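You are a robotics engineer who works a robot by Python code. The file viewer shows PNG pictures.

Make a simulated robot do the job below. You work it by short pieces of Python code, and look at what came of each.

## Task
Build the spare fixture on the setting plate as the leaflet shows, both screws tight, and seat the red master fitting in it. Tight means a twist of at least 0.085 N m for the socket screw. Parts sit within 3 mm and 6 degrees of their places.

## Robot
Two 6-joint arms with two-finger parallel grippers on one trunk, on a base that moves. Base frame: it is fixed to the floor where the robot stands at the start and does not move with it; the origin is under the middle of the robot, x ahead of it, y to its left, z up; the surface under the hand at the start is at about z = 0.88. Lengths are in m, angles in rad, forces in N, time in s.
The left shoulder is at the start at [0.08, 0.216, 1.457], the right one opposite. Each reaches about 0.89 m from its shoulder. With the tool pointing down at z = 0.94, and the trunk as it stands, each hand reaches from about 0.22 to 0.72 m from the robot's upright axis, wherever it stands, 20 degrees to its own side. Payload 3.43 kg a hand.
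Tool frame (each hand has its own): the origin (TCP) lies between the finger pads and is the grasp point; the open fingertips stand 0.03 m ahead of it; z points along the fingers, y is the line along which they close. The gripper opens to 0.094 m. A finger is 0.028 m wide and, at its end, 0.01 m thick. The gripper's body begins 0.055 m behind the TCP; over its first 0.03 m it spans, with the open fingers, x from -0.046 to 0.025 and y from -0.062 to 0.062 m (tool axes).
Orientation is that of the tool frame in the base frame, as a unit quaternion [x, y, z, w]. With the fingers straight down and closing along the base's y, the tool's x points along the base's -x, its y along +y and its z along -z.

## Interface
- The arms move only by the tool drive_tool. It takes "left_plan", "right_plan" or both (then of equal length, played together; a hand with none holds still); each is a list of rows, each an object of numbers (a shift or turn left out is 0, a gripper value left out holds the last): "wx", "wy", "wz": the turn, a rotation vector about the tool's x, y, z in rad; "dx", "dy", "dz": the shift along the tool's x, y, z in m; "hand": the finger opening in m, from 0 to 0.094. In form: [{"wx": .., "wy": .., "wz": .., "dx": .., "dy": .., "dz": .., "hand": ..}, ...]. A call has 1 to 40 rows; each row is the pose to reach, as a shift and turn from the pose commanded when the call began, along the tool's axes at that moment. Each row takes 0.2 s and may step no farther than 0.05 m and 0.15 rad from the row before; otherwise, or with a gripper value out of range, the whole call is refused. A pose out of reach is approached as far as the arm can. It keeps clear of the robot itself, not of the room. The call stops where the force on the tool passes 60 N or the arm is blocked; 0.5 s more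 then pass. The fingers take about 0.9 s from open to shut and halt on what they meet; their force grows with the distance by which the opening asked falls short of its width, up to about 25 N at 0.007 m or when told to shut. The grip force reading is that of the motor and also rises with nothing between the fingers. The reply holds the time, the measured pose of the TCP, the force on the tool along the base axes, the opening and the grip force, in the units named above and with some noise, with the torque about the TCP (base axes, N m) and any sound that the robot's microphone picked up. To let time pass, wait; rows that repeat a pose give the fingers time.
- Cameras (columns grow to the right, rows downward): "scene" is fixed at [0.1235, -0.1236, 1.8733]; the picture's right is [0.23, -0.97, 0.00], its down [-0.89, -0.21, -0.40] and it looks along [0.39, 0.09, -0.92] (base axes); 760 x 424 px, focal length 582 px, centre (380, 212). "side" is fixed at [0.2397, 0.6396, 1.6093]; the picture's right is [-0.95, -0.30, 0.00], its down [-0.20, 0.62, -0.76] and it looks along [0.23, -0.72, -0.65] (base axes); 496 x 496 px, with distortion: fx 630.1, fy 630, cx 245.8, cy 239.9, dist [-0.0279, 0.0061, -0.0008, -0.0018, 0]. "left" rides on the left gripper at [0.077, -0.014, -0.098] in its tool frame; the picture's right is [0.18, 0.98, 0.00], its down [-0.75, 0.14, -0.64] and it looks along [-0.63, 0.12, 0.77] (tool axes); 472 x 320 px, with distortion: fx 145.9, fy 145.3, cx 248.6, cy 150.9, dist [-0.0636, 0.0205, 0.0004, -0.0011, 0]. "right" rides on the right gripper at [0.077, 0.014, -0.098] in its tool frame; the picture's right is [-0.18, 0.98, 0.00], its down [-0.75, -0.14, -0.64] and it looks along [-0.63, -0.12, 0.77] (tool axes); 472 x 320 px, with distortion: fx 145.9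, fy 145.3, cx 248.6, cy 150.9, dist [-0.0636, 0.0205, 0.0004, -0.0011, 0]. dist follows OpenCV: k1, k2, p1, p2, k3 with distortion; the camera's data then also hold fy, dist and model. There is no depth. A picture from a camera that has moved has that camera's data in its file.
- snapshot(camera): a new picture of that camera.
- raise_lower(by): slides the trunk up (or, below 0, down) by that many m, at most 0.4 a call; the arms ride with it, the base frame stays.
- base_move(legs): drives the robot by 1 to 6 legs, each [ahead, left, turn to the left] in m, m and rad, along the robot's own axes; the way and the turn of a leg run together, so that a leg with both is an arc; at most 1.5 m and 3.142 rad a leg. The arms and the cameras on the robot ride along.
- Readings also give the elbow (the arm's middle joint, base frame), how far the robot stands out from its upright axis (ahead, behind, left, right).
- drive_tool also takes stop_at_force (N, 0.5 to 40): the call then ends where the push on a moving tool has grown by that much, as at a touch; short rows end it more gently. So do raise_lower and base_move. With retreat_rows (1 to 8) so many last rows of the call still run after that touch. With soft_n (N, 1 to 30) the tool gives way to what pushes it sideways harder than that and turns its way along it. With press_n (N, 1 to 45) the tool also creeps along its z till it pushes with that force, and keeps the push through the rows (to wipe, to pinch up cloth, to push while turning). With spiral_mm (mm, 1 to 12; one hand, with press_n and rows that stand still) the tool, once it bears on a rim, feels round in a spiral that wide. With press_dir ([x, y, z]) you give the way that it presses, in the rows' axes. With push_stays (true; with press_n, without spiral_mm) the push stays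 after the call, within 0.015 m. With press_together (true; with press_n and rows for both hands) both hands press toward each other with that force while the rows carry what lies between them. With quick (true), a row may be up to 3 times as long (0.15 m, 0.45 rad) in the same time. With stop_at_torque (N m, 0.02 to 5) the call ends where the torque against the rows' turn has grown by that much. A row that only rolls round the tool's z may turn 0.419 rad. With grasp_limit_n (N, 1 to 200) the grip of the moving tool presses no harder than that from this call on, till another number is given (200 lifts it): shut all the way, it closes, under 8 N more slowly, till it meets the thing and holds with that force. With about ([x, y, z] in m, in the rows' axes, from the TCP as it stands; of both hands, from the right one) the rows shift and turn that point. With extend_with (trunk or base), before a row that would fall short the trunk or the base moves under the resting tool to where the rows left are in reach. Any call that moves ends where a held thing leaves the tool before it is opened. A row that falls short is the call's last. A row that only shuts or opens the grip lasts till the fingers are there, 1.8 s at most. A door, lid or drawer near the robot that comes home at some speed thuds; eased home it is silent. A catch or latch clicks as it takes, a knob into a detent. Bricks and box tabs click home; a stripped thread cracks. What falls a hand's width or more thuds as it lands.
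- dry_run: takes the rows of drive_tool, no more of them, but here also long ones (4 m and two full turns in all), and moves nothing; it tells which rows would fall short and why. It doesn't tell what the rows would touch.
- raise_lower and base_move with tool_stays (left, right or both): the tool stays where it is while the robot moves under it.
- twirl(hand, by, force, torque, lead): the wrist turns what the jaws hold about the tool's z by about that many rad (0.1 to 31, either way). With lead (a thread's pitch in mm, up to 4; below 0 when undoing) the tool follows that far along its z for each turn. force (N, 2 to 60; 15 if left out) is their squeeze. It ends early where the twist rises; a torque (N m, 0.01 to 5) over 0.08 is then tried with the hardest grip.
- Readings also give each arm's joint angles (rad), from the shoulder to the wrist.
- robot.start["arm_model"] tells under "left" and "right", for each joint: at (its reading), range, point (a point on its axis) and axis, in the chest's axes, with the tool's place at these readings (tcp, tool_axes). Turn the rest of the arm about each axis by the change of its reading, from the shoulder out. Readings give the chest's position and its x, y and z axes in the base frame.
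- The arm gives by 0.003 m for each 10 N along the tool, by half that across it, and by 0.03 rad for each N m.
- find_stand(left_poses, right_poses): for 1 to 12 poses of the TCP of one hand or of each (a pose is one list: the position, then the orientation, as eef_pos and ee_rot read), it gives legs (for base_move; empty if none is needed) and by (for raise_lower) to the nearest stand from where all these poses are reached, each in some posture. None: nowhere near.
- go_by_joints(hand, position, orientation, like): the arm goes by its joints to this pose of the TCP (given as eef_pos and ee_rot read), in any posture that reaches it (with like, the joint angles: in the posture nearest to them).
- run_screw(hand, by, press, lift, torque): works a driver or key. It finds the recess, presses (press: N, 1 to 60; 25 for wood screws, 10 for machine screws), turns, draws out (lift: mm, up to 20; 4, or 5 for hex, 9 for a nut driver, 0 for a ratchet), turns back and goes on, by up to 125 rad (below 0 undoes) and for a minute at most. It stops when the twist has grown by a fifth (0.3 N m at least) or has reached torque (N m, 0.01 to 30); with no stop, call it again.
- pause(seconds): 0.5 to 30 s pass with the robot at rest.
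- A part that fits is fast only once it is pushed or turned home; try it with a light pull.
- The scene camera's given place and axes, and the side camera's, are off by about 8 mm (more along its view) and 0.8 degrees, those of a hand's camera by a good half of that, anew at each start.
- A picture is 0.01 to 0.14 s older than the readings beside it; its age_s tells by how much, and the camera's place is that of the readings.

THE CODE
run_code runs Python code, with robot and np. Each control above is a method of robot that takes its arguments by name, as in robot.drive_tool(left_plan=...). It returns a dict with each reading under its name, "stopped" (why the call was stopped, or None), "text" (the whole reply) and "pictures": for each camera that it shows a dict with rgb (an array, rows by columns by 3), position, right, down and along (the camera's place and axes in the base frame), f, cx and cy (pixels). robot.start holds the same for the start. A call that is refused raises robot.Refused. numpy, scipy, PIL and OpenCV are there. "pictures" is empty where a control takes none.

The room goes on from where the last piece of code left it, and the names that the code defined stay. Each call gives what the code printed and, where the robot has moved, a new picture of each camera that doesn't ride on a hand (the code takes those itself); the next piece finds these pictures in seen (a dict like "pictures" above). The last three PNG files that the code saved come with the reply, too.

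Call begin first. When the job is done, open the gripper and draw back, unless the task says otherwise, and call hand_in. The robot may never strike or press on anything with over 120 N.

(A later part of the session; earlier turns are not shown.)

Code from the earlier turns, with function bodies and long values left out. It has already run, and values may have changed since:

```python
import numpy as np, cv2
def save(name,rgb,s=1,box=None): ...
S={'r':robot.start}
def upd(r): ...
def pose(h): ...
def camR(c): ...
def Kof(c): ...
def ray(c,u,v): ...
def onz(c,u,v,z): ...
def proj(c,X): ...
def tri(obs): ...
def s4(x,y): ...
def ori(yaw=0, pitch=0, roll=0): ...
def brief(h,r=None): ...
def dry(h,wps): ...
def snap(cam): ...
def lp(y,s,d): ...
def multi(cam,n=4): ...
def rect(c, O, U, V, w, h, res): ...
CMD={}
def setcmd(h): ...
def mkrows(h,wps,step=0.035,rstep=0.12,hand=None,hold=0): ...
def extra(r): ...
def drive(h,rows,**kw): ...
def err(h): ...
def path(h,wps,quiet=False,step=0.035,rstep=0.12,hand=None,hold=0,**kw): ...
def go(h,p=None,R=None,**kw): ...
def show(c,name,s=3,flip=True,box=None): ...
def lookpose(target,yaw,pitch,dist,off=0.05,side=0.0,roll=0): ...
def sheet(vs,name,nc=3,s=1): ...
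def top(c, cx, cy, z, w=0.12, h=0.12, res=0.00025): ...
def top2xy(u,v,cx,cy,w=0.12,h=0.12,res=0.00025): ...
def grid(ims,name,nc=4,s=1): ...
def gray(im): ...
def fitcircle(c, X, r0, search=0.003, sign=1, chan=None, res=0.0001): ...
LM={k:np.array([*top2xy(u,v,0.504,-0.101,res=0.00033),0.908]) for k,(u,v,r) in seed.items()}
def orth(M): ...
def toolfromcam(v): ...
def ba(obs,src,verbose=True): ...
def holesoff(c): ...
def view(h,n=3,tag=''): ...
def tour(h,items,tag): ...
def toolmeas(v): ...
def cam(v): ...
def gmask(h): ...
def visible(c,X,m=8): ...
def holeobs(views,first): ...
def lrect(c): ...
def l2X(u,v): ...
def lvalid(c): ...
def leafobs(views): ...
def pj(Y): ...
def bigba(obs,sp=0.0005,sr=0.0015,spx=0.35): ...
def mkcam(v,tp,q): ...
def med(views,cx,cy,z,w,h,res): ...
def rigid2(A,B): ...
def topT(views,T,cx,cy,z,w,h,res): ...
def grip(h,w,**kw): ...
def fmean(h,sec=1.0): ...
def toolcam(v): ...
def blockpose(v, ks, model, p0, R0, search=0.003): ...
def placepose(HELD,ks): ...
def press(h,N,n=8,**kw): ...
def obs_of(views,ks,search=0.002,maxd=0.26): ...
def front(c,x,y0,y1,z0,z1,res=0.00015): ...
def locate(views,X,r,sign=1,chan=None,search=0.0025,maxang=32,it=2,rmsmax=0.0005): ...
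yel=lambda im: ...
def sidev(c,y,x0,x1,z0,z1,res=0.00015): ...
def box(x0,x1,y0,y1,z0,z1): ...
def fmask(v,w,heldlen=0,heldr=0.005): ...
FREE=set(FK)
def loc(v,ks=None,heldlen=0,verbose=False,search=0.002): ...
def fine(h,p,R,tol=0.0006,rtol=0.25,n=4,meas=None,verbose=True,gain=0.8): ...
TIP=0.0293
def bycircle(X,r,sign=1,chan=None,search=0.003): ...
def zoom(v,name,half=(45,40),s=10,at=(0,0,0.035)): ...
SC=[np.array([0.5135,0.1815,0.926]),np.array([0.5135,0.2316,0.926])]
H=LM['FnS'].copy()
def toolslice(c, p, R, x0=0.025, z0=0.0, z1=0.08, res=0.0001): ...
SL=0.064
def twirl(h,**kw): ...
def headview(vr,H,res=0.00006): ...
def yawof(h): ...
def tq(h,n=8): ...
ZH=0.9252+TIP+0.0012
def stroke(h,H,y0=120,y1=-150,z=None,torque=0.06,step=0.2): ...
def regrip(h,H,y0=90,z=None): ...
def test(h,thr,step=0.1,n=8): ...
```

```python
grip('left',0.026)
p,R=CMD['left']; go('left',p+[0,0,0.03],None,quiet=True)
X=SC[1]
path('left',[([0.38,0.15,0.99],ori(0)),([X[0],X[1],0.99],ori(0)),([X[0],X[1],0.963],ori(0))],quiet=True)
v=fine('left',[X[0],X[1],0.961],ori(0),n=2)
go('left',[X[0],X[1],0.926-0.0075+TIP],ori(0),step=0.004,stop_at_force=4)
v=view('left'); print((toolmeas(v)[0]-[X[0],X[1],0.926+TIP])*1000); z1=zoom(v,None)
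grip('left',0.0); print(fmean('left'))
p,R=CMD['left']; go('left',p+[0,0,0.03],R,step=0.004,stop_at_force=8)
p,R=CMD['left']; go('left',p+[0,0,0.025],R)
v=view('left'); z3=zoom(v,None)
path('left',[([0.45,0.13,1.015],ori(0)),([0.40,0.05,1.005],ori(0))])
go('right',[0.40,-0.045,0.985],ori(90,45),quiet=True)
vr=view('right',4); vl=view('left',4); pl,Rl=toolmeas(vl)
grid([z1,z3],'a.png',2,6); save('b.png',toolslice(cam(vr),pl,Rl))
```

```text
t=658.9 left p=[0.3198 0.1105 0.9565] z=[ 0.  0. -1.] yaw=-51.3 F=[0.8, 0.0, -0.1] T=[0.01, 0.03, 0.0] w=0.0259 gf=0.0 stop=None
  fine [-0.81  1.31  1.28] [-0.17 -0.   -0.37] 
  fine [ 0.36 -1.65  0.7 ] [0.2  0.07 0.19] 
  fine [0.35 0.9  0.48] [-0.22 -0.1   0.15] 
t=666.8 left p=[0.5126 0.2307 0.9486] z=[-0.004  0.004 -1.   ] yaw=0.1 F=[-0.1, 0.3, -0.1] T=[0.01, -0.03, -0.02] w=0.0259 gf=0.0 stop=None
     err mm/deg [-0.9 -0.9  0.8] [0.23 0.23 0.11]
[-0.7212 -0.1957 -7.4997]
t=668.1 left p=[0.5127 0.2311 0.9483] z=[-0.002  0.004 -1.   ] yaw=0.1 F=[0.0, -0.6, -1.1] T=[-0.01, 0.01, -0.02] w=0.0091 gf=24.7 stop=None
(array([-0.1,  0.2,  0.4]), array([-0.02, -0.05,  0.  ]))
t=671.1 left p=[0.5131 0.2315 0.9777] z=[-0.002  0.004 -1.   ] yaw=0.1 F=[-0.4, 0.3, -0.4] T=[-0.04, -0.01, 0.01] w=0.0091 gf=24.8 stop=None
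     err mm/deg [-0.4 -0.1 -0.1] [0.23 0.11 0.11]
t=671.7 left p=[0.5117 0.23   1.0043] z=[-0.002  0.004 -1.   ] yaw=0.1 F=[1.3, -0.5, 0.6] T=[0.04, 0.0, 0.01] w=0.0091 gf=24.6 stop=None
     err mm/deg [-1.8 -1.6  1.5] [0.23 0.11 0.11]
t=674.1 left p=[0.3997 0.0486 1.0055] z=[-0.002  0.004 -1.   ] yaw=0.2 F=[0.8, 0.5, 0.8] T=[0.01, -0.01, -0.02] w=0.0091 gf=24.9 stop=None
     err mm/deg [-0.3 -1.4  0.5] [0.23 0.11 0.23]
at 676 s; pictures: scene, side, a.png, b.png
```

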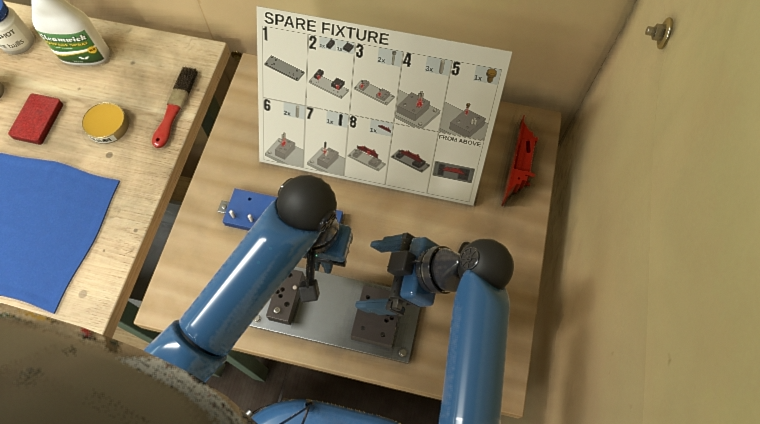

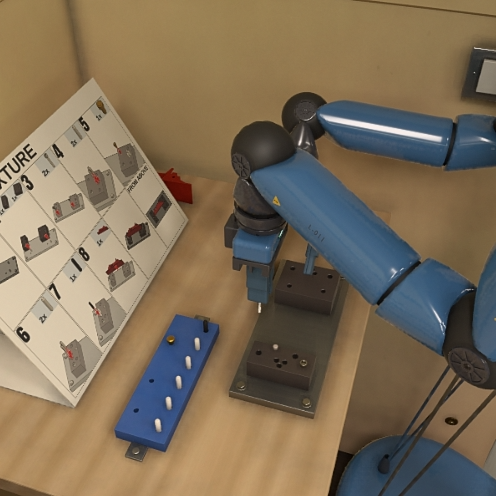

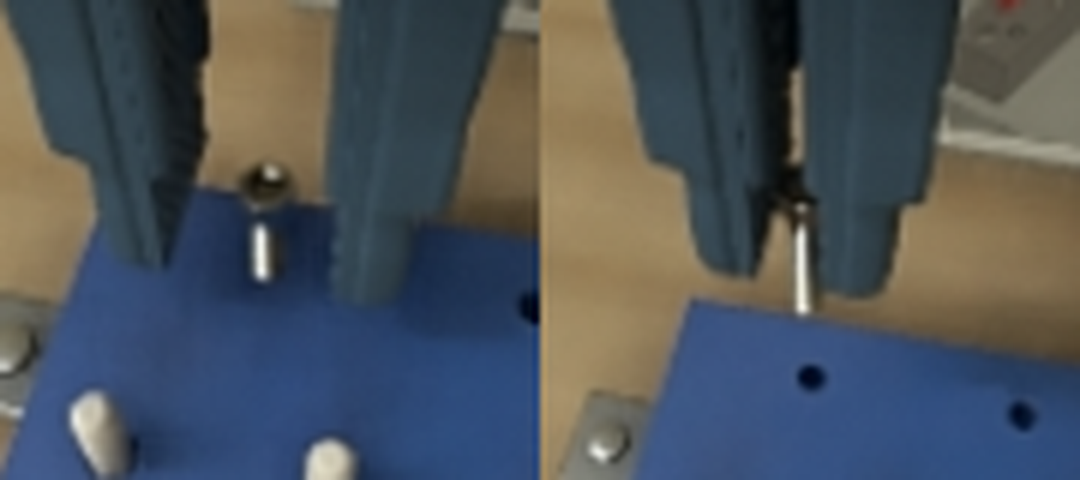

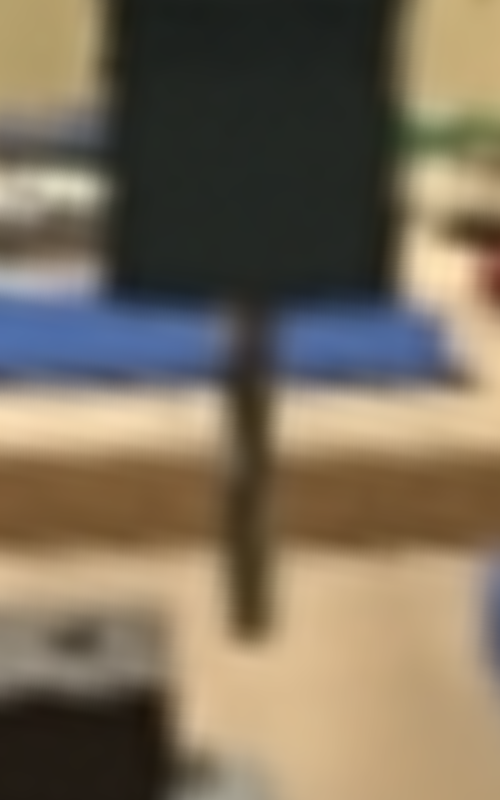

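```python
path('right',[([0.42,-0.15,0.99],ori(90,10)),([0.45,-0.23,0.98],ori(0,0))],quiet=True)
FREE.discard('FnS')
H=LM['FwS'].copy(); A=H+[0.0004,0,0]
wps=[([A[0],A[1],1.003],ori(0)),([A[0],A[1],H[2]+SL+0.003],ori(0))]
print(dry('left',wps)); path('left',wps,step=0.02)
v=fine('left',[A[0],A[1],H[2]+SL+0.003],ori(0),tol=0.0004,meas=lambda v:loc(v,heldlen=0.035))
zoom(v,'a.png',at=(0,0,0.05))
go('left',[A[0],A[1],H[2]+SL-0.006],ori(0),step=0.001,stop_at_force=3)
if not S['r']['stopped'] and pose('left')[0][2]<H[2]+SL-0.003:
    go('left',[A[0],A[1],H[2]+SL-0.035],ori(0),step=0.002,stop_at_force=3)
print(fmean('left'))
v=view('left'); print(loc(v,heldlen=0.01,verbose=True)[0]-H-[0,0,SL]); zoom(v,'b.png')
```

```text
every row is in reach
t=682.4 left p=[ 0.3207 -0.0339  0.9905] z=[-0.004  0.006 -1.   ] yaw=0.1 F=[-0.3, 1.0, -0.8] T=[-0.04, 0.0, 0.03] w=0.0091 gf=24.7 stop=None
     err mm/deg [-1.24 -0.34 -1.82] [0.34 0.23 0.11]
  fine [-1.81  0.14 -1.61] [0.27 0.08 0.17] 6
  fine [ 0.45 -0.32  0.29] [-0.18  0.   -0.34] 6
  fine [ 0.49  0.8  -0.1 ] [-0.22  0.08  0.21] 6
  fine [-0.1   0.27  0.58] [0.16 0.14 0.18] 5
t=688.1 left p=[ 0.3223 -0.0348  0.9839] z=[ 0.004  0.008 -1.   ] yaw=-0.5 F=[0.6, -0.2, -0.3] T=[0.01, 0.02, 0.01] w=0.0091 gf=25.0 stop=None
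     err mm/deg [ 0.36 -1.24  0.58] [ 0.46 -0.23 -0.46]
  >> ["stopped in row 15 (left hand): the force on the tool changed by as much as was asked; the commanded pose now lies on the row's line, as far along as the tool got"]
t=691.7 left p=[ 0.3225 -0.0352  0.9565] z=[ 0.004  0.008 -1.   ] yaw=-0.5 F=[-0.4, 0.5, 0.7] T=[0.03, 0.01, 0.01] w=0.0091 gf=24.9 stop=stopped in row 15 (left hand): the force on the tool changed by as much as was asked; the commanded pose now lies on the row's line, as far along as the tool got
     err mm/deg [0. 0. 0.] [0. 0. 0.]
(array([-0.8,  1. ,  0.7]), array([0.08, 0.04, 0.  ]))
  loc ['FnD1', 'FnP1', 'FnP2', 'FnP3', 'FwD2', 'FwP3'] rms 0.12 d [ 0.1   0.23 -0.02]
[ 0.0003 -0.0004 -0.0331]
at 693 s; pictures: scene, side, a.png, b.png
```

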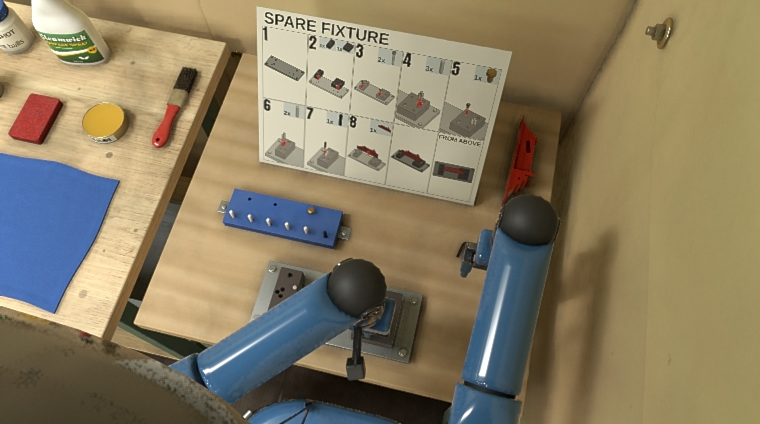

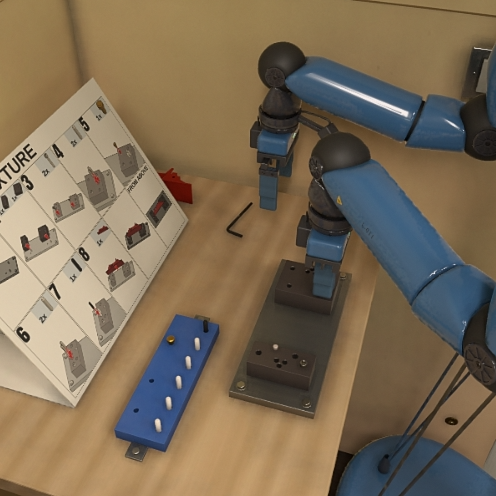

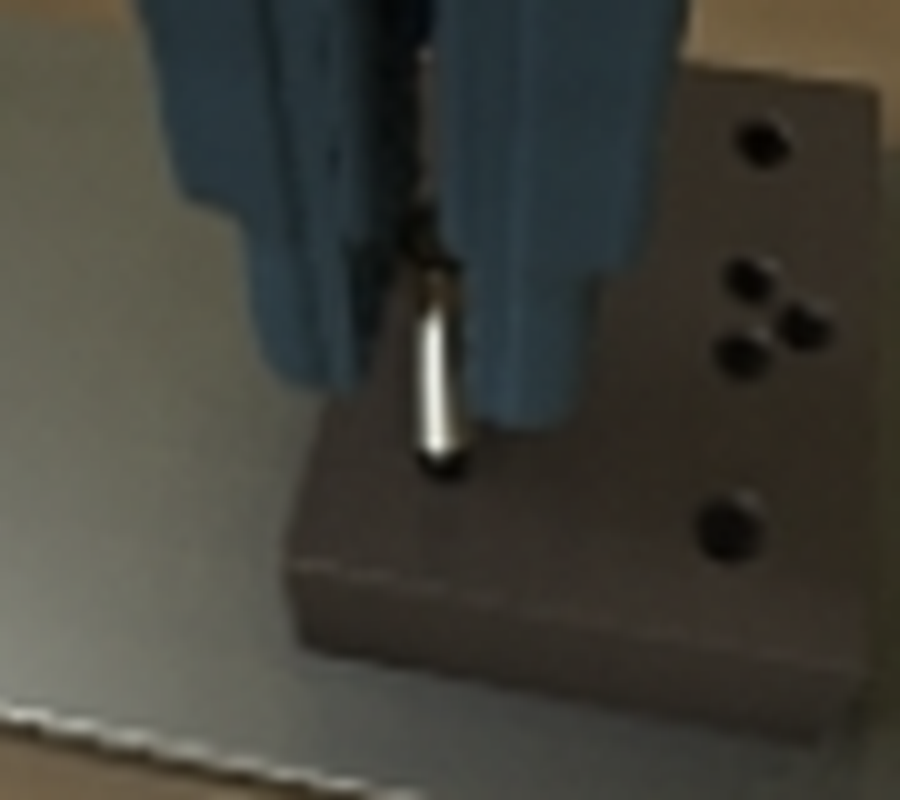

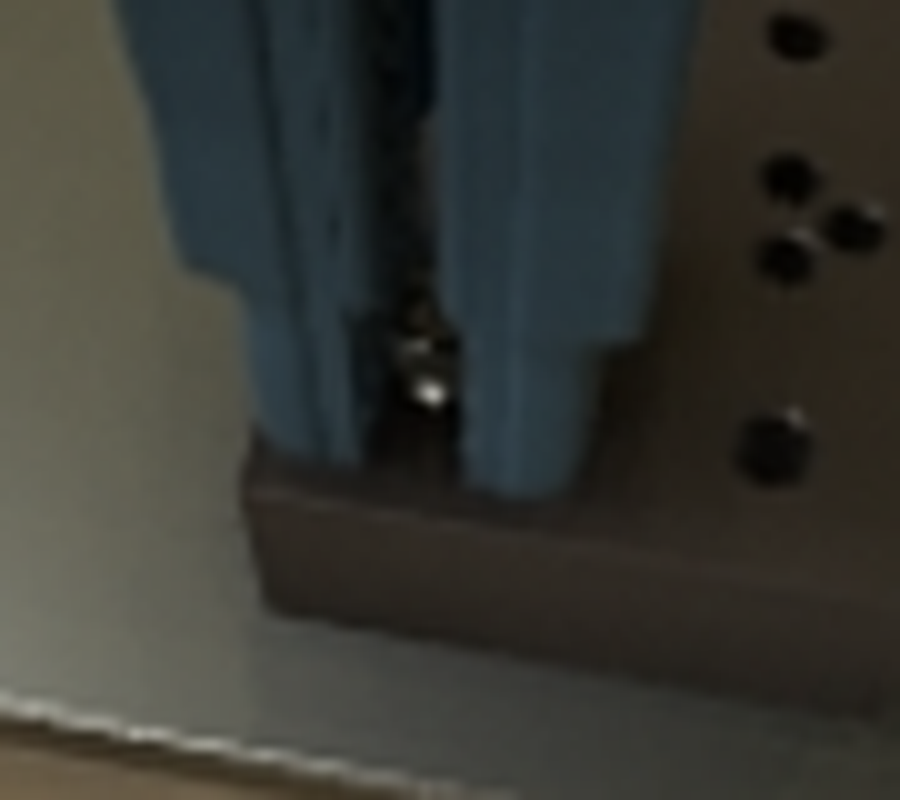

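```python
FREE.discard('FwS')
CMD['left']=loc(v,heldlen=0.01)
grip('left',0.018)
go('left',[H[0],H[1],0.960],ori(0),quiet=True)
v=fine('left',[H[0],H[1],0.960],ori(0),tol=0.0004,n=3,meas=lambda v:loc(v,heldlen=0.01))
r=twirl('left',by=9.0,force=15,lead=1.0)
grip('left',0.0); print(fmean('left'))
p,R=CMD['left']
go('left',p+[0,0,0.003],R,step=0.0005,stop_at_force=4); print(fmean('left'))
grip('left',0.018)
v=view('left'); print(loc(v,heldlen=0.01,verbose=True)[0]-H); zoom(v,'a.png')
```

```text
t=694.1 left p=[ 0.3229 -0.0356  0.9564] z=[ 0.006  0.002 -1.   ] yaw=-0.2 F=[0.2, 0.3, 0.5] T=[0.02, 0.01, 0.01] w=0.0179 gf=0.1 stop=None
  fine [-0.18 -0.46  0.51] [0.02 0.09 0.23] 4
  fine [ 0.11  1.06 -0.53] [ 0.04  0.17 -0.3 ] 4
  fine [-0.26 -0.47 -0.11] [-0.22 -0.21 -0.03] 2
  fine [ 0.39  0.05 -0.3 ] [-0.21 -0.21 -0.03] 4
['fingers rolled: 9.006', 'strokes: 4']
t=725.8 left p=[ 0.3216 -0.0337  0.9574] z=[-0.0039 -0.0008 -1.    ] yaw=-156.1 F=[-0.2, 0.4, 0.5] T=[-0.02, 0.0, 0.02] w=0.0172 gf=0.0 stop=None
{'left_mean force': [-0.48, 0.0, -0.68], 'right_mean force': [0.23, -0.04, 0.17], 'fingers rolled': 9.006, 'strokes': 4}
t=726.6 left p=[ 0.3216 -0.0336  0.957 ] z=[-0.0043  0.0011 -1.    ] yaw=-156.1 F=[-1.2, 0.9, -0.1] T=[0.01, 0.02, 0.0] w=0.0088 gf=24.9 stop=None
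(array([-1. , -1.2,  0.2]), array([-0.01,  0.02,  0.02]))
  >> ["stopped in row 7 (left hand): the force on the tool changed by as much as was asked; the commanded pose now lies on the row's line, as far along as the tool got"]
t=729.6 left p=[ 0.3216 -0.0336  0.957 ] z=[-0.0043  0.0011 -1.    ] yaw=-156.1 F=[-1.3, 0.3, 1.1] T=[0.03, 0.05, 0.0] w=0.0088 gf=24.9 stop=stopped in row 7 (left hand): the force on the tool changed by as much as was asked; the commanded pose now lies on the row's line, as far along as the tool got
     err mm/deg [0. 0. 0.] [0. 0. 0.]
(array([-0.2,  0.8,  1.1]), array([0.01, 0.01, 0.01]))
t=731.4 left p=[ 0.322  -0.0349  0.958 ] z=[-0.0043  0.0011 -1.    ] yaw=-156.1 F=[-0.4, -0.7, -0.7] T=[0.03, 0.02, 0.01] w=0.0176 gf=0.1 stop=None
  loc ['FnD1', 'FwA', 'FwD1', 'FwP1', 'FwP3'] rms 0.1 d [-0.22  0.03  0.07]
[ 0.0002 -0.0003  0.0325]
at 732 s; pictures: scene, side, a.png
```

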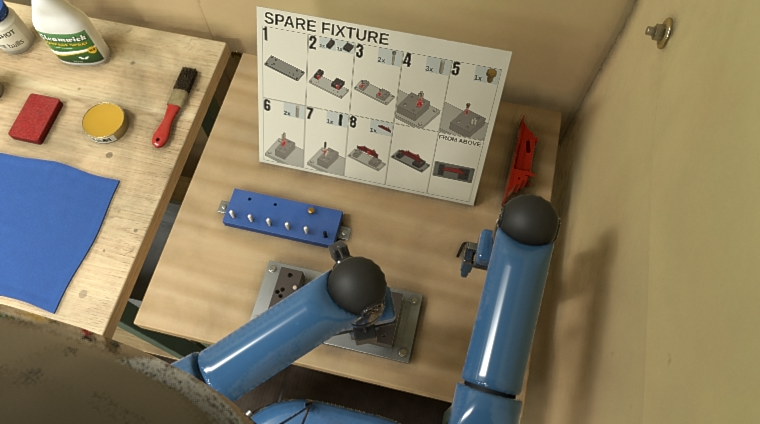

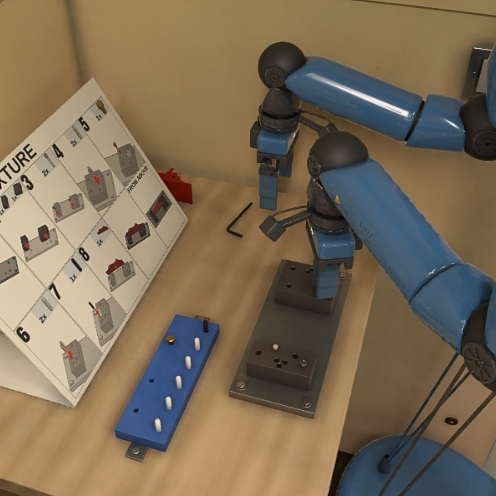

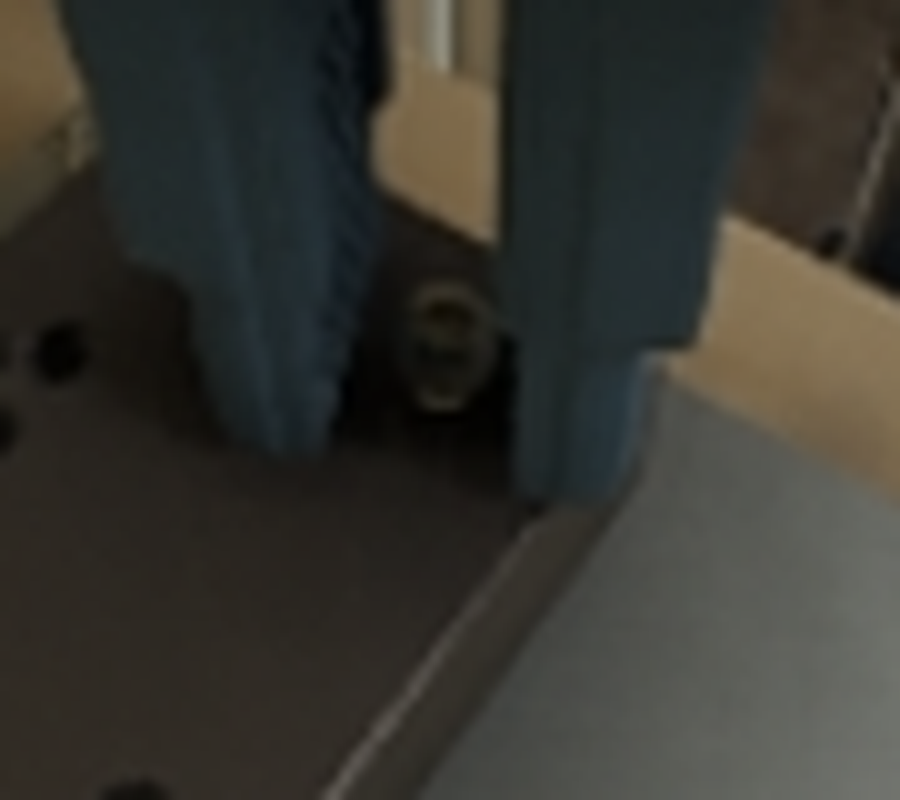

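```python
CMD['left']=loc(v,heldlen=0.01)
go('left',[H[0],H[1],H[2]+0.0338],ori(-156),quiet=True)
r=twirl('left',by=26.0,force=20,torque=0.15,lead=0.8)
v=view('left'); print(loc(v,heldlen=0.01,verbose=True)[0]-H); zoom(v,'a.png')
```

```text
['fingers rolled: 19.548', 'strokes: 7']
t=797.2 left p=[ 0.322  -0.0332  0.9578] z=[-0.0096  0.0034 -0.9999] yaw=163.9 F=[-0.7, -0.2, 0.4] T=[0.0, -0.01, -0.03] w=0.0159 gf=0.1 stop=None
{'left_mean force': [-0.03, -0.11, 0.36], 'right_mean force': [0.0, 0.09, 0.09], 'fingers rolled': 19.548, 'strokes': 7}
  loc ['FnD1', 'FnD2', 'FwA', 'FwD1', 'FwP1', 'FwP3'] rms 0.06 d [-0.69 -0.4  -0.14]
[-0.0006 -0.0003  0.0319]
at 798 s; pictures: scene, side, a.png
```

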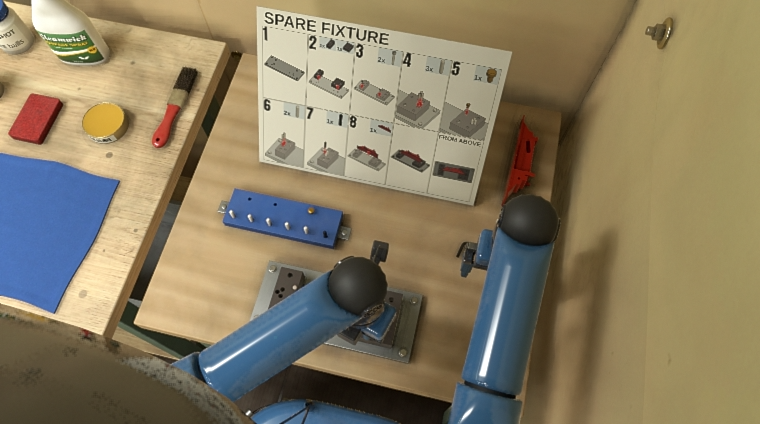

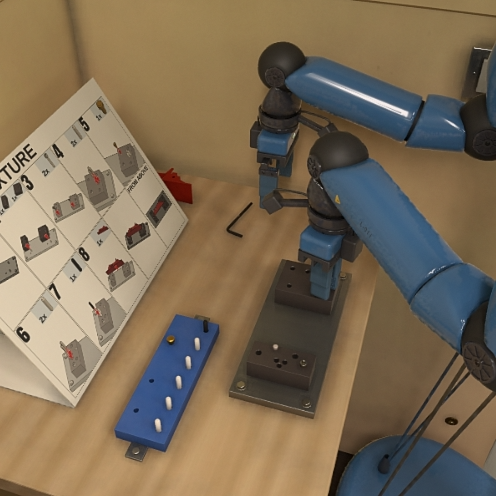

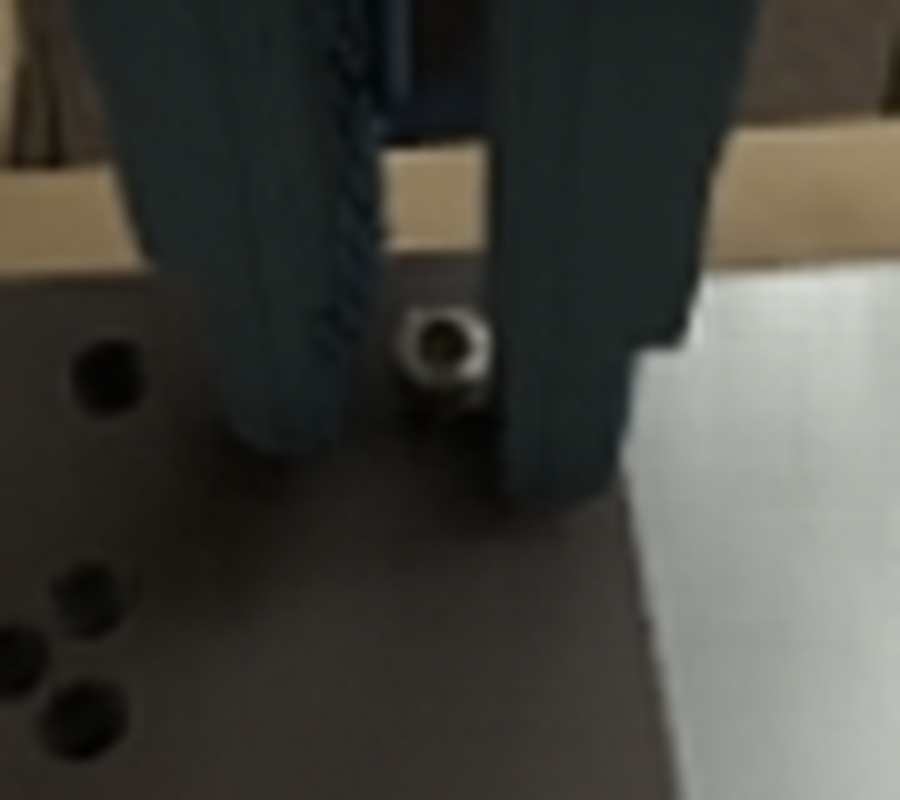

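```python
CMD['left']=loc(v,heldlen=0.01)
path('left',[([H[0],H[1],H[2]+0.0325],ori(-130)),(None,ori(-60)),(None,ori(0))],quiet=True)
v=fine('left',[H[0],H[1],H[2]+0.0313],ori(0),tol=0.0005,n=3,meas=lambda v:loc(v,heldlen=0.01))
r=twirl('left',by=10.0,force=20,torque=0.15,lead=0.4)
v=view('left'); print(loc(v,heldlen=0.01,verbose=True)[0]-H); zoom(v,'a.png'); print(S['r']['left_joint angles'])
```

```text
fine [-0.71  0.1   1.73] [ 0.13 -0.1   0.04] 5
  fine [-0.1  -0.41 -0.66] [ 0.14 -0.05  0.06] 5
['fingers rolled: 3.543', 'strokes: 4', 'stopped: it turns too hard, or the strokes slip, at about 0.08 N m']
t=829.2 left p=[ 0.3229 -0.0342  0.9553] z=[-0.004  -0.0049 -1.    ] yaw=-42.2 F=[1.1, 0.3, 0.2] T=[0.02, 0.03, -0.01] w=0.0167 gf=0.0 stop=it turns too hard, or the strokes slip, at about 0.08 N m
{'left_mean force': [-0.17, 0.1, 0.18], 'right_mean force': [-0.04, 0.03, -0.1], 'fingers rolled': 3.543, 'strokes': 4}
  loc ['FnD1', 'FnD2', 'FnP1', 'FnP2', 'FnP3', 'FwD1'] rms 0.16 d [-0.71 -0.02  0.01]
[ 0.0004 -0.0007  0.0294]
[-0.799, -0.023, 0.0, 1.772, 0.005, -1.745, 0.063]
at 830 s; pictures: scene, side, a.png
```

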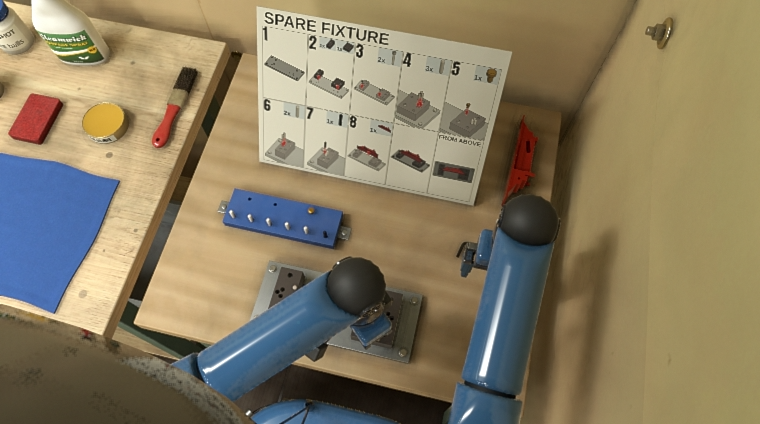

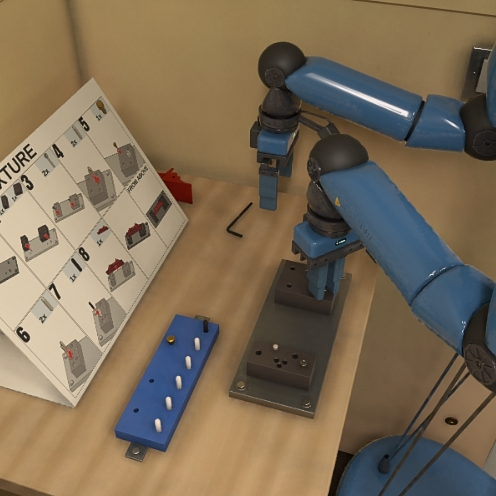

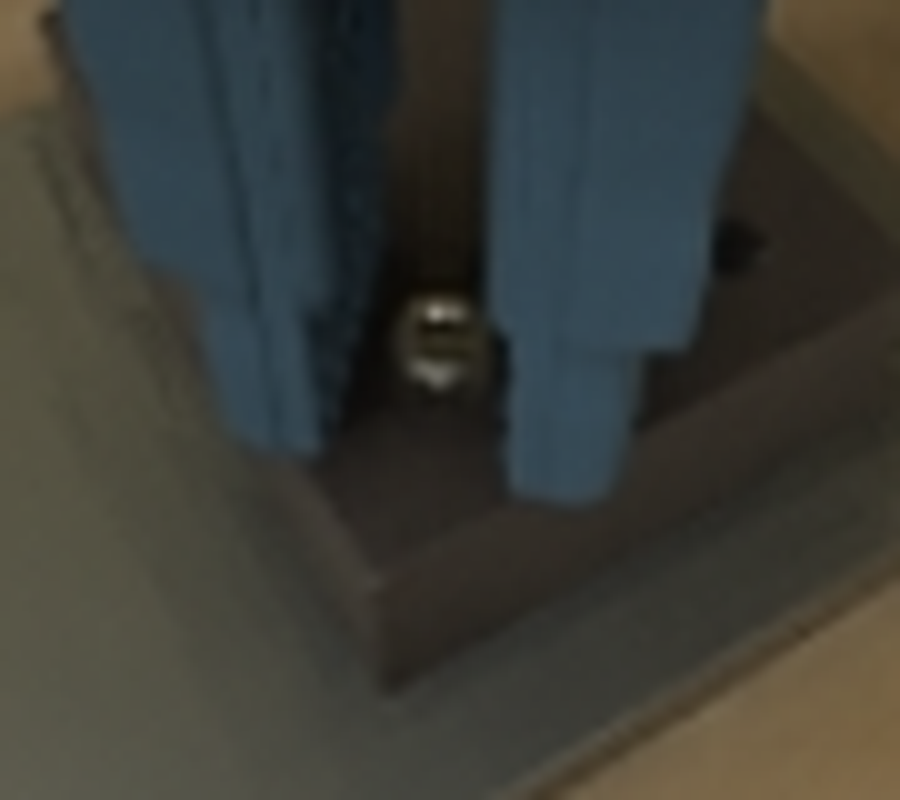

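```python
CMD['left']=loc(v,heldlen=0.01)
p,R=CMD['left']; go('left',p+[0,0,0.035],None,hand=0.03,step=0.012,quiet=True)
go('left',[0.42,0.13,1.0],ori(0),quiet=True)
KC=np.array([0.5,-0.21,0.885])
go('right',[0.48,-0.21,0.97],ori(0),quiet=True)
v10=tour('right',[(KC,0,0,0.05,0.045),(KC+[0,0.02,0],79,0,0.05,0.04),(KC,-80,0,0.05,0.035),(KC,0,30,0.07,0.05)],'key')
grid([top(cam(v),0.5,-0.21,0.8835,0.12,0.06,0.00016) for v in v10],'a.png',2)
```

```text
at 848 s; pictures: scene, side, a.png
```

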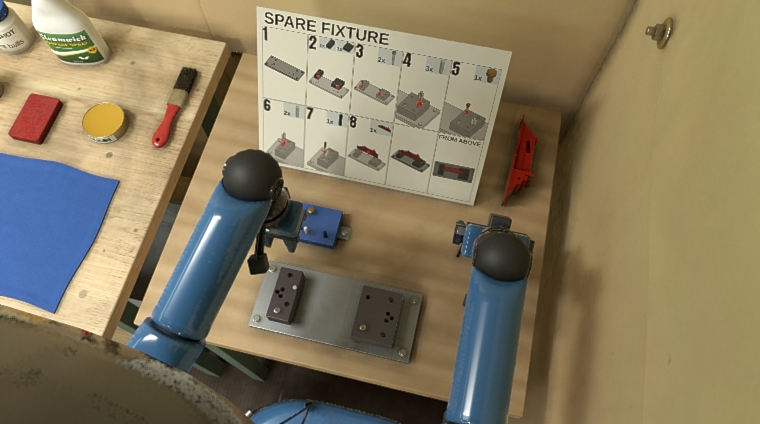

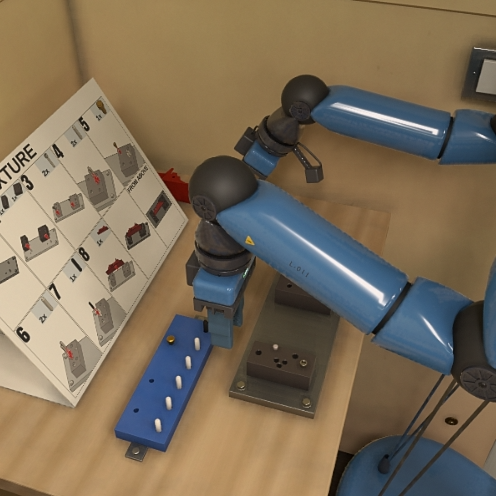

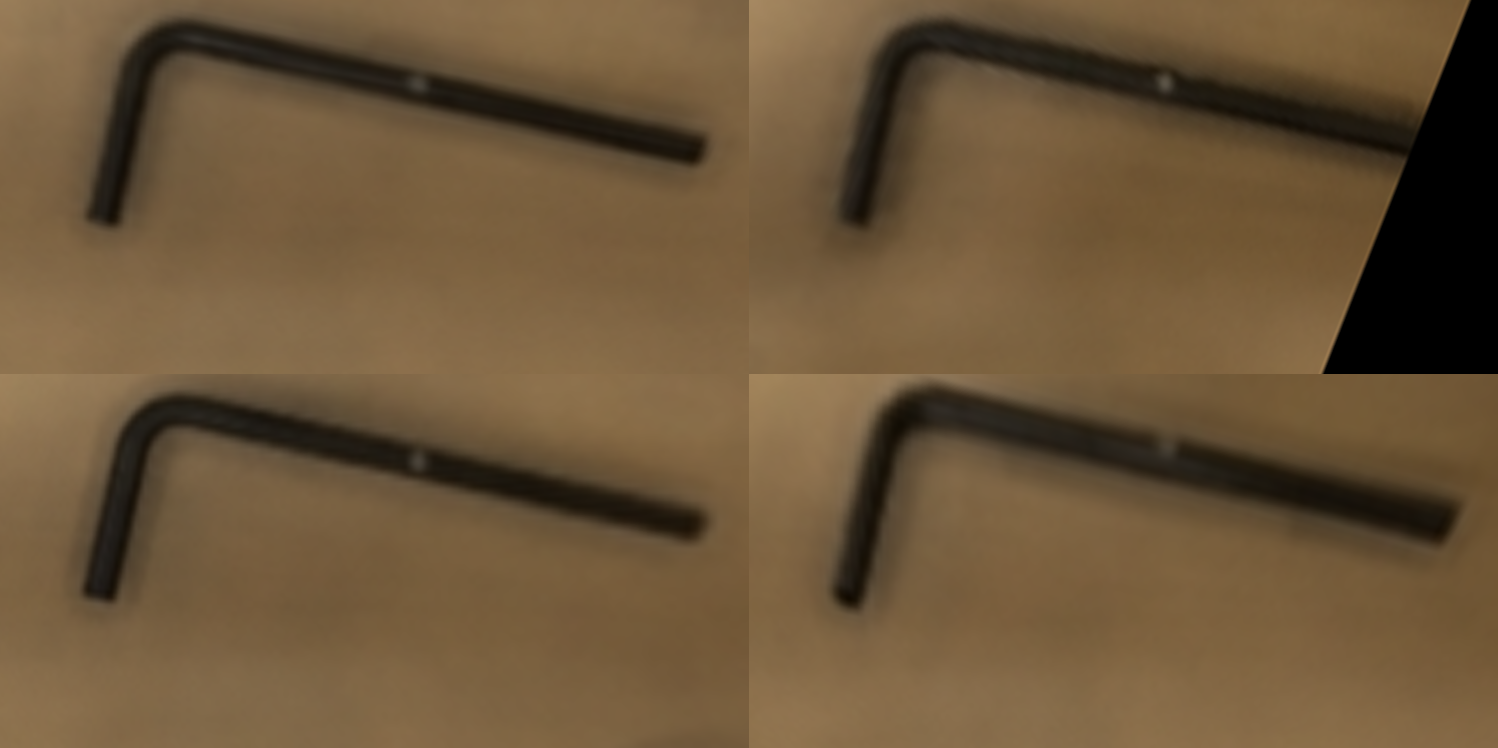

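```python
K_C=np.array([0.526,-0.1734,0.8835]); K_D=np.array([-0.22,-0.9755,0]); KY=77.3
KG=K_C+0.068*K_D; print(KG)
print(robot.find_stand(left_poses=[[0.3177,0.1123,1.028,0,1,0,0],[0.3215,-0.0336,1.028,0,1,0,0]])['text'])
HC=np.array([0.47,-0.01,1.02]); d45=np.array([0,-1,-1])/2**.5; RR=ori(90,45); RLH=ori(0,0,-45)
print(RR.as_matrix().T,RLH.as_matrix().T)
pr=HC+0.068*d45-RR.apply([0,0,0.0265]); pl=HC+0.008*d45; print(pr,pl)
print(dry('right',[(pr,RR)]),dry('left',[(pl-0.06*d45,RLH)]))
go('right',[KG[0],KG[1],0.955],ori(KY),hand=0.024,quiet=True)
go('right',[KG[0],KG[1],0.922],ori(KY),step=0.012,quiet=True)
v=fine('right',[KG[0],KG[1],0.92],ori(KY),n=2)
go('right',[KG[0],KG[1],0.906],ori(KY),step=0.001,stop_at_force=2.5)
v=view('right'); print(toolmeas(v)[0],fmean('right')); zoom(v,'a.png',half=(70,60),s=7)
```

```text
[ 0.511  -0.2397  0.8835]
legs: []
by: 0.0
[[-0.     -0.7071 -0.7071]
 [-1.      0.      0.    ]
 [ 0.      0.7071 -0.7071]] [[-1.      0.     -0.    ]
 [ 0.      0.7071 -0.7071]
 [ 0.     -0.7071 -0.7071]]
[ 0.47   -0.0768  0.9907] [ 0.47   -0.0157  1.0143]
every row is in reach every row is in reach
  fine [ 3.48 -1.29 -1.15] [ 0.2  -0.29  0.38] 
  fine [-1.64 -0.24  0.21] [ 0.26 -0.26 -0.14] 
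  fine [-1.05  0.13  0.03] [ 0.25  0.27 -0.1 ] 
  >> ["stopped in row 13 (right hand): the force on the tool changed by as much as was asked; the commanded pose now lies on the row's line, as far along as the tool got"]
t=857.1 right p=[ 0.5129 -0.2387  0.9087] z=[-0.0034 -0.0053 -1.    ] yaw=77.2 F=[-1.4, 0.6, 0.2] T=[0.03, -0.01, -0.04] w=0.0245 gf=0.1 stop=stopped in row 13 (right hand): the force on the tool changed by as much as was asked; the commanded pose now lies on the row's line, as far along as the tool got
     err mm/deg [0. 0. 0.] [0. 0. 0.]
[ 0.512  -0.2388  0.9093] (array([-0.1, -0.1,  0.9]), array([ 0.  , -0.02,  0.  ]))
at 859 s; pictures: scene, side, a.png
```

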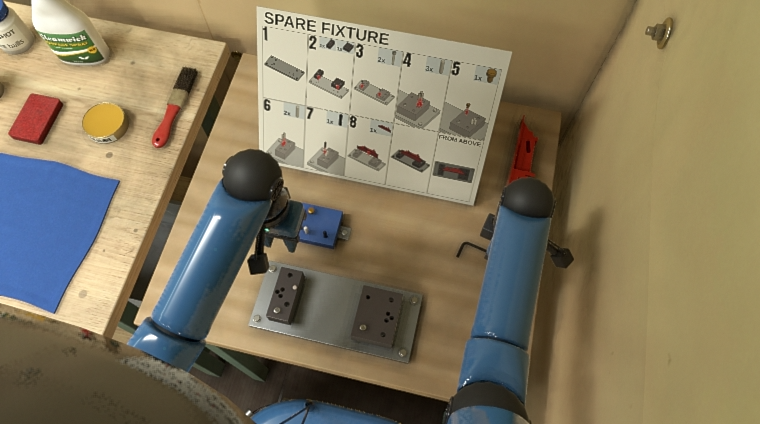

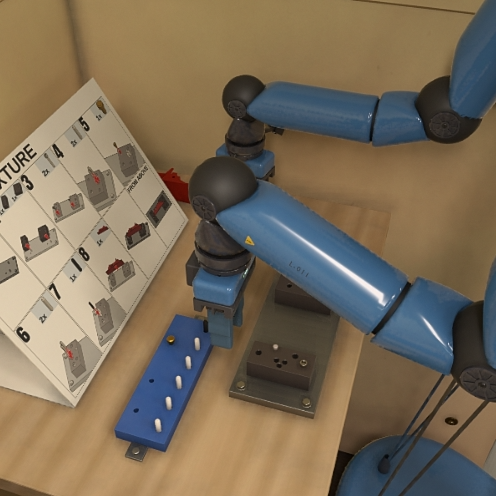

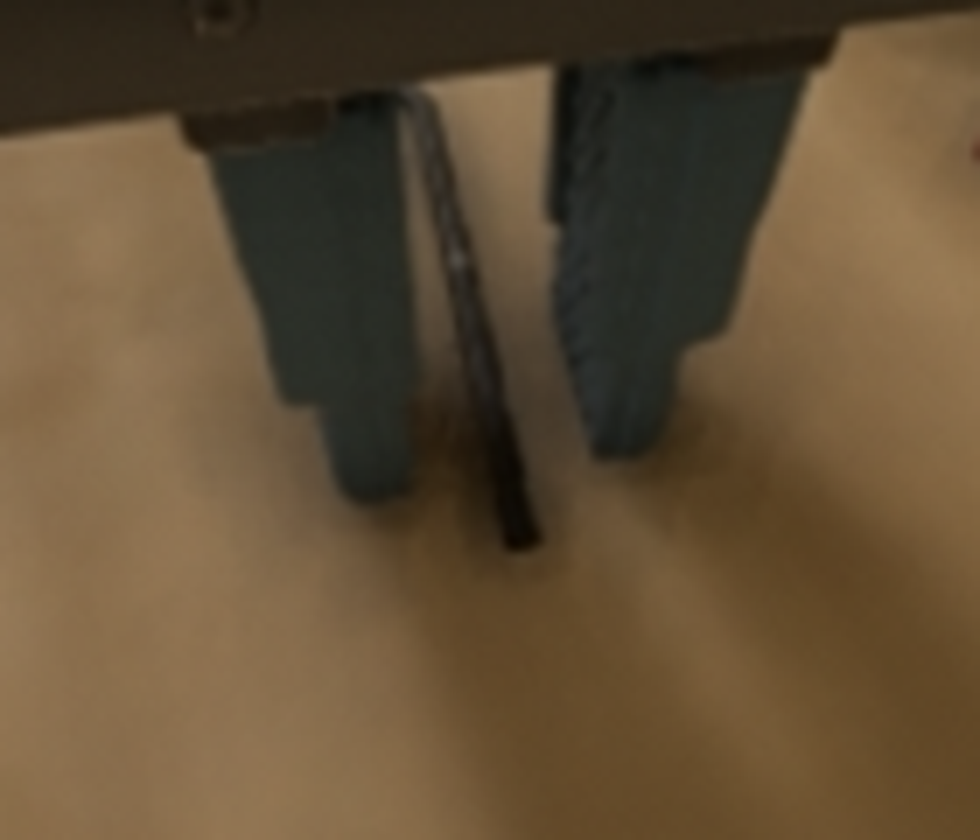

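```python
p,R=CMD['right']; KP=toolmeas(v)
grip('right',0.0); print(fmean('right'))
v=view('right'); z1=zoom(v,None,half=(70,60))
go('right',p+[0,0,0.008],R,step=0.002)
v=view('right'); z2=zoom(v,None,half=(70,60))
grid([z1,z2],'a.png',2,5)
```

```text
t=859.4 right p=[ 0.5122 -0.2389  0.9096] z=[ 0.0006 -0.0072 -1.    ] yaw=77.5 F=[0.3, -0.2, 1.1] T=[-0.01, 0.03, 0.01] w=0.0047 gf=24.9 stop=None
(array([-0.4, -0.9,  0.4]), array([-0.01, -0.02,  0.02]))
t=862.0 right p=[ 0.5128 -0.2406  0.918 ] z=[ 0.0006 -0.0072 -1.    ] yaw=77.5 F=[-0.5, 0.1, 0.5] T=[-0.06, -0.01, 0.04] w=0.0047 gf=25.2 stop=None
     err mm/deg [-0.1 -1.9  1.3] [-0.11 -0.23  0.25]
at 863 s; pictures: scene, side, a.png
```

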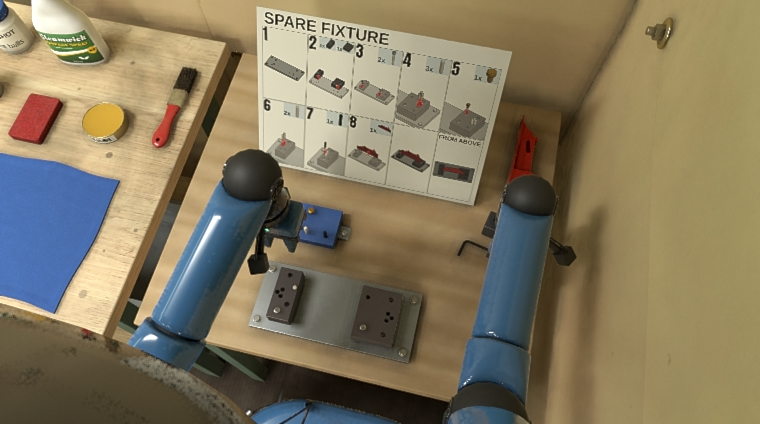

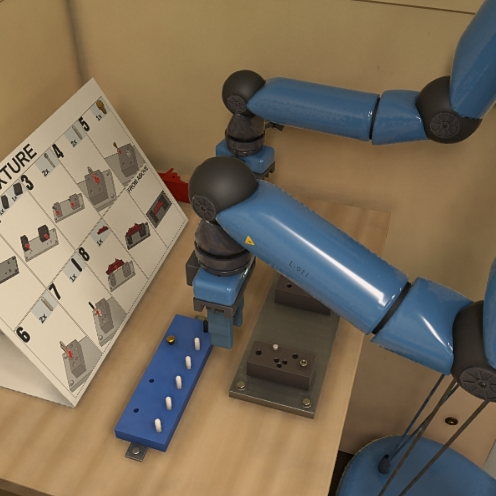

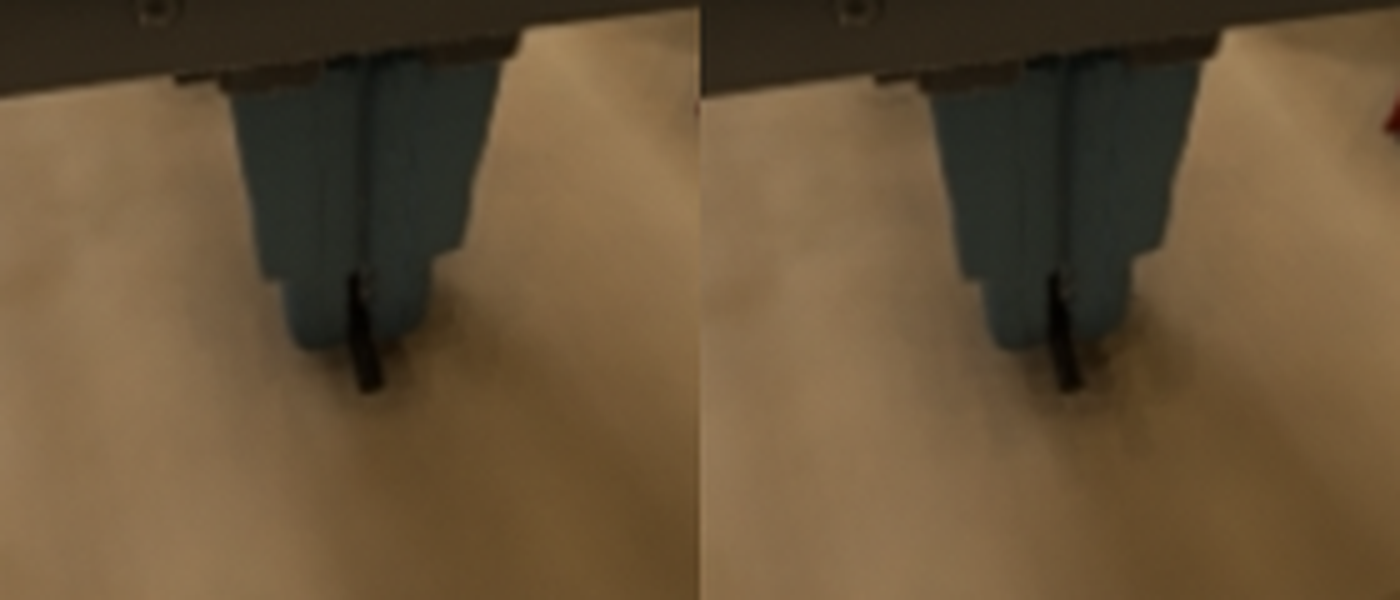

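```python
path('right',[([KG[0],KG[1],0.96],None),([0.485,-0.15,0.985],ori(85,15)),(pr,RR)],step=0.02,rstep=0.08)
vr=fine('right',pr,RR,tol=0.001,n=1)
path('left',[([0.46,0.10,1.05],ori(0,0,-25)),(pl-0.06*d45,RLH)],hand=0.03)
vl=fine('left',pl-0.06*d45,RLH,tol=0.001,n=1)
vr=view('right',4); vl=view('left',4); show(vl,'a.png'); show(vr,'b.png')
```

```text
t=866.0 right p=[ 0.4666 -0.0776  0.9922] z=[-0.002   0.709  -0.7052] yaw=90.7 F=[-0.2, -0.3, 0.0] T=[-0.02, -0.01, -0.03] w=0.0047 gf=25.2 stop=None
     err mm/deg [-3.4  -0.78  1.54] [ 0.15 -0.26  0.42]
  fine [-3.49 -0.08  1.18] [-0.11 -0.19  0.33] 
  fine [0.08 0.56 0.64] [-0.04 -0.2  -0.18] 
t=869.4 left p=[0.4717 0.0251 1.0589] z=[-0.0037 -0.7061 -0.7081] yaw=-0.1 F=[0.7, -0.2, 0.0] T=[0.01, -0.01, 0.01] w=0.0298 gf=0.1 stop=None
     err mm/deg [ 1.7  -1.67  2.13] [ 0.08  0.21 -0.09]
  fine [ 1.68 -0.58  1.22] [-0.18  0.24 -0.06] 
  fine [-0.08 -1.16  0.35] [ 0.08 -0.32 -0.05]
at 872 s; pictures: scene, side, a.png, b.png
```

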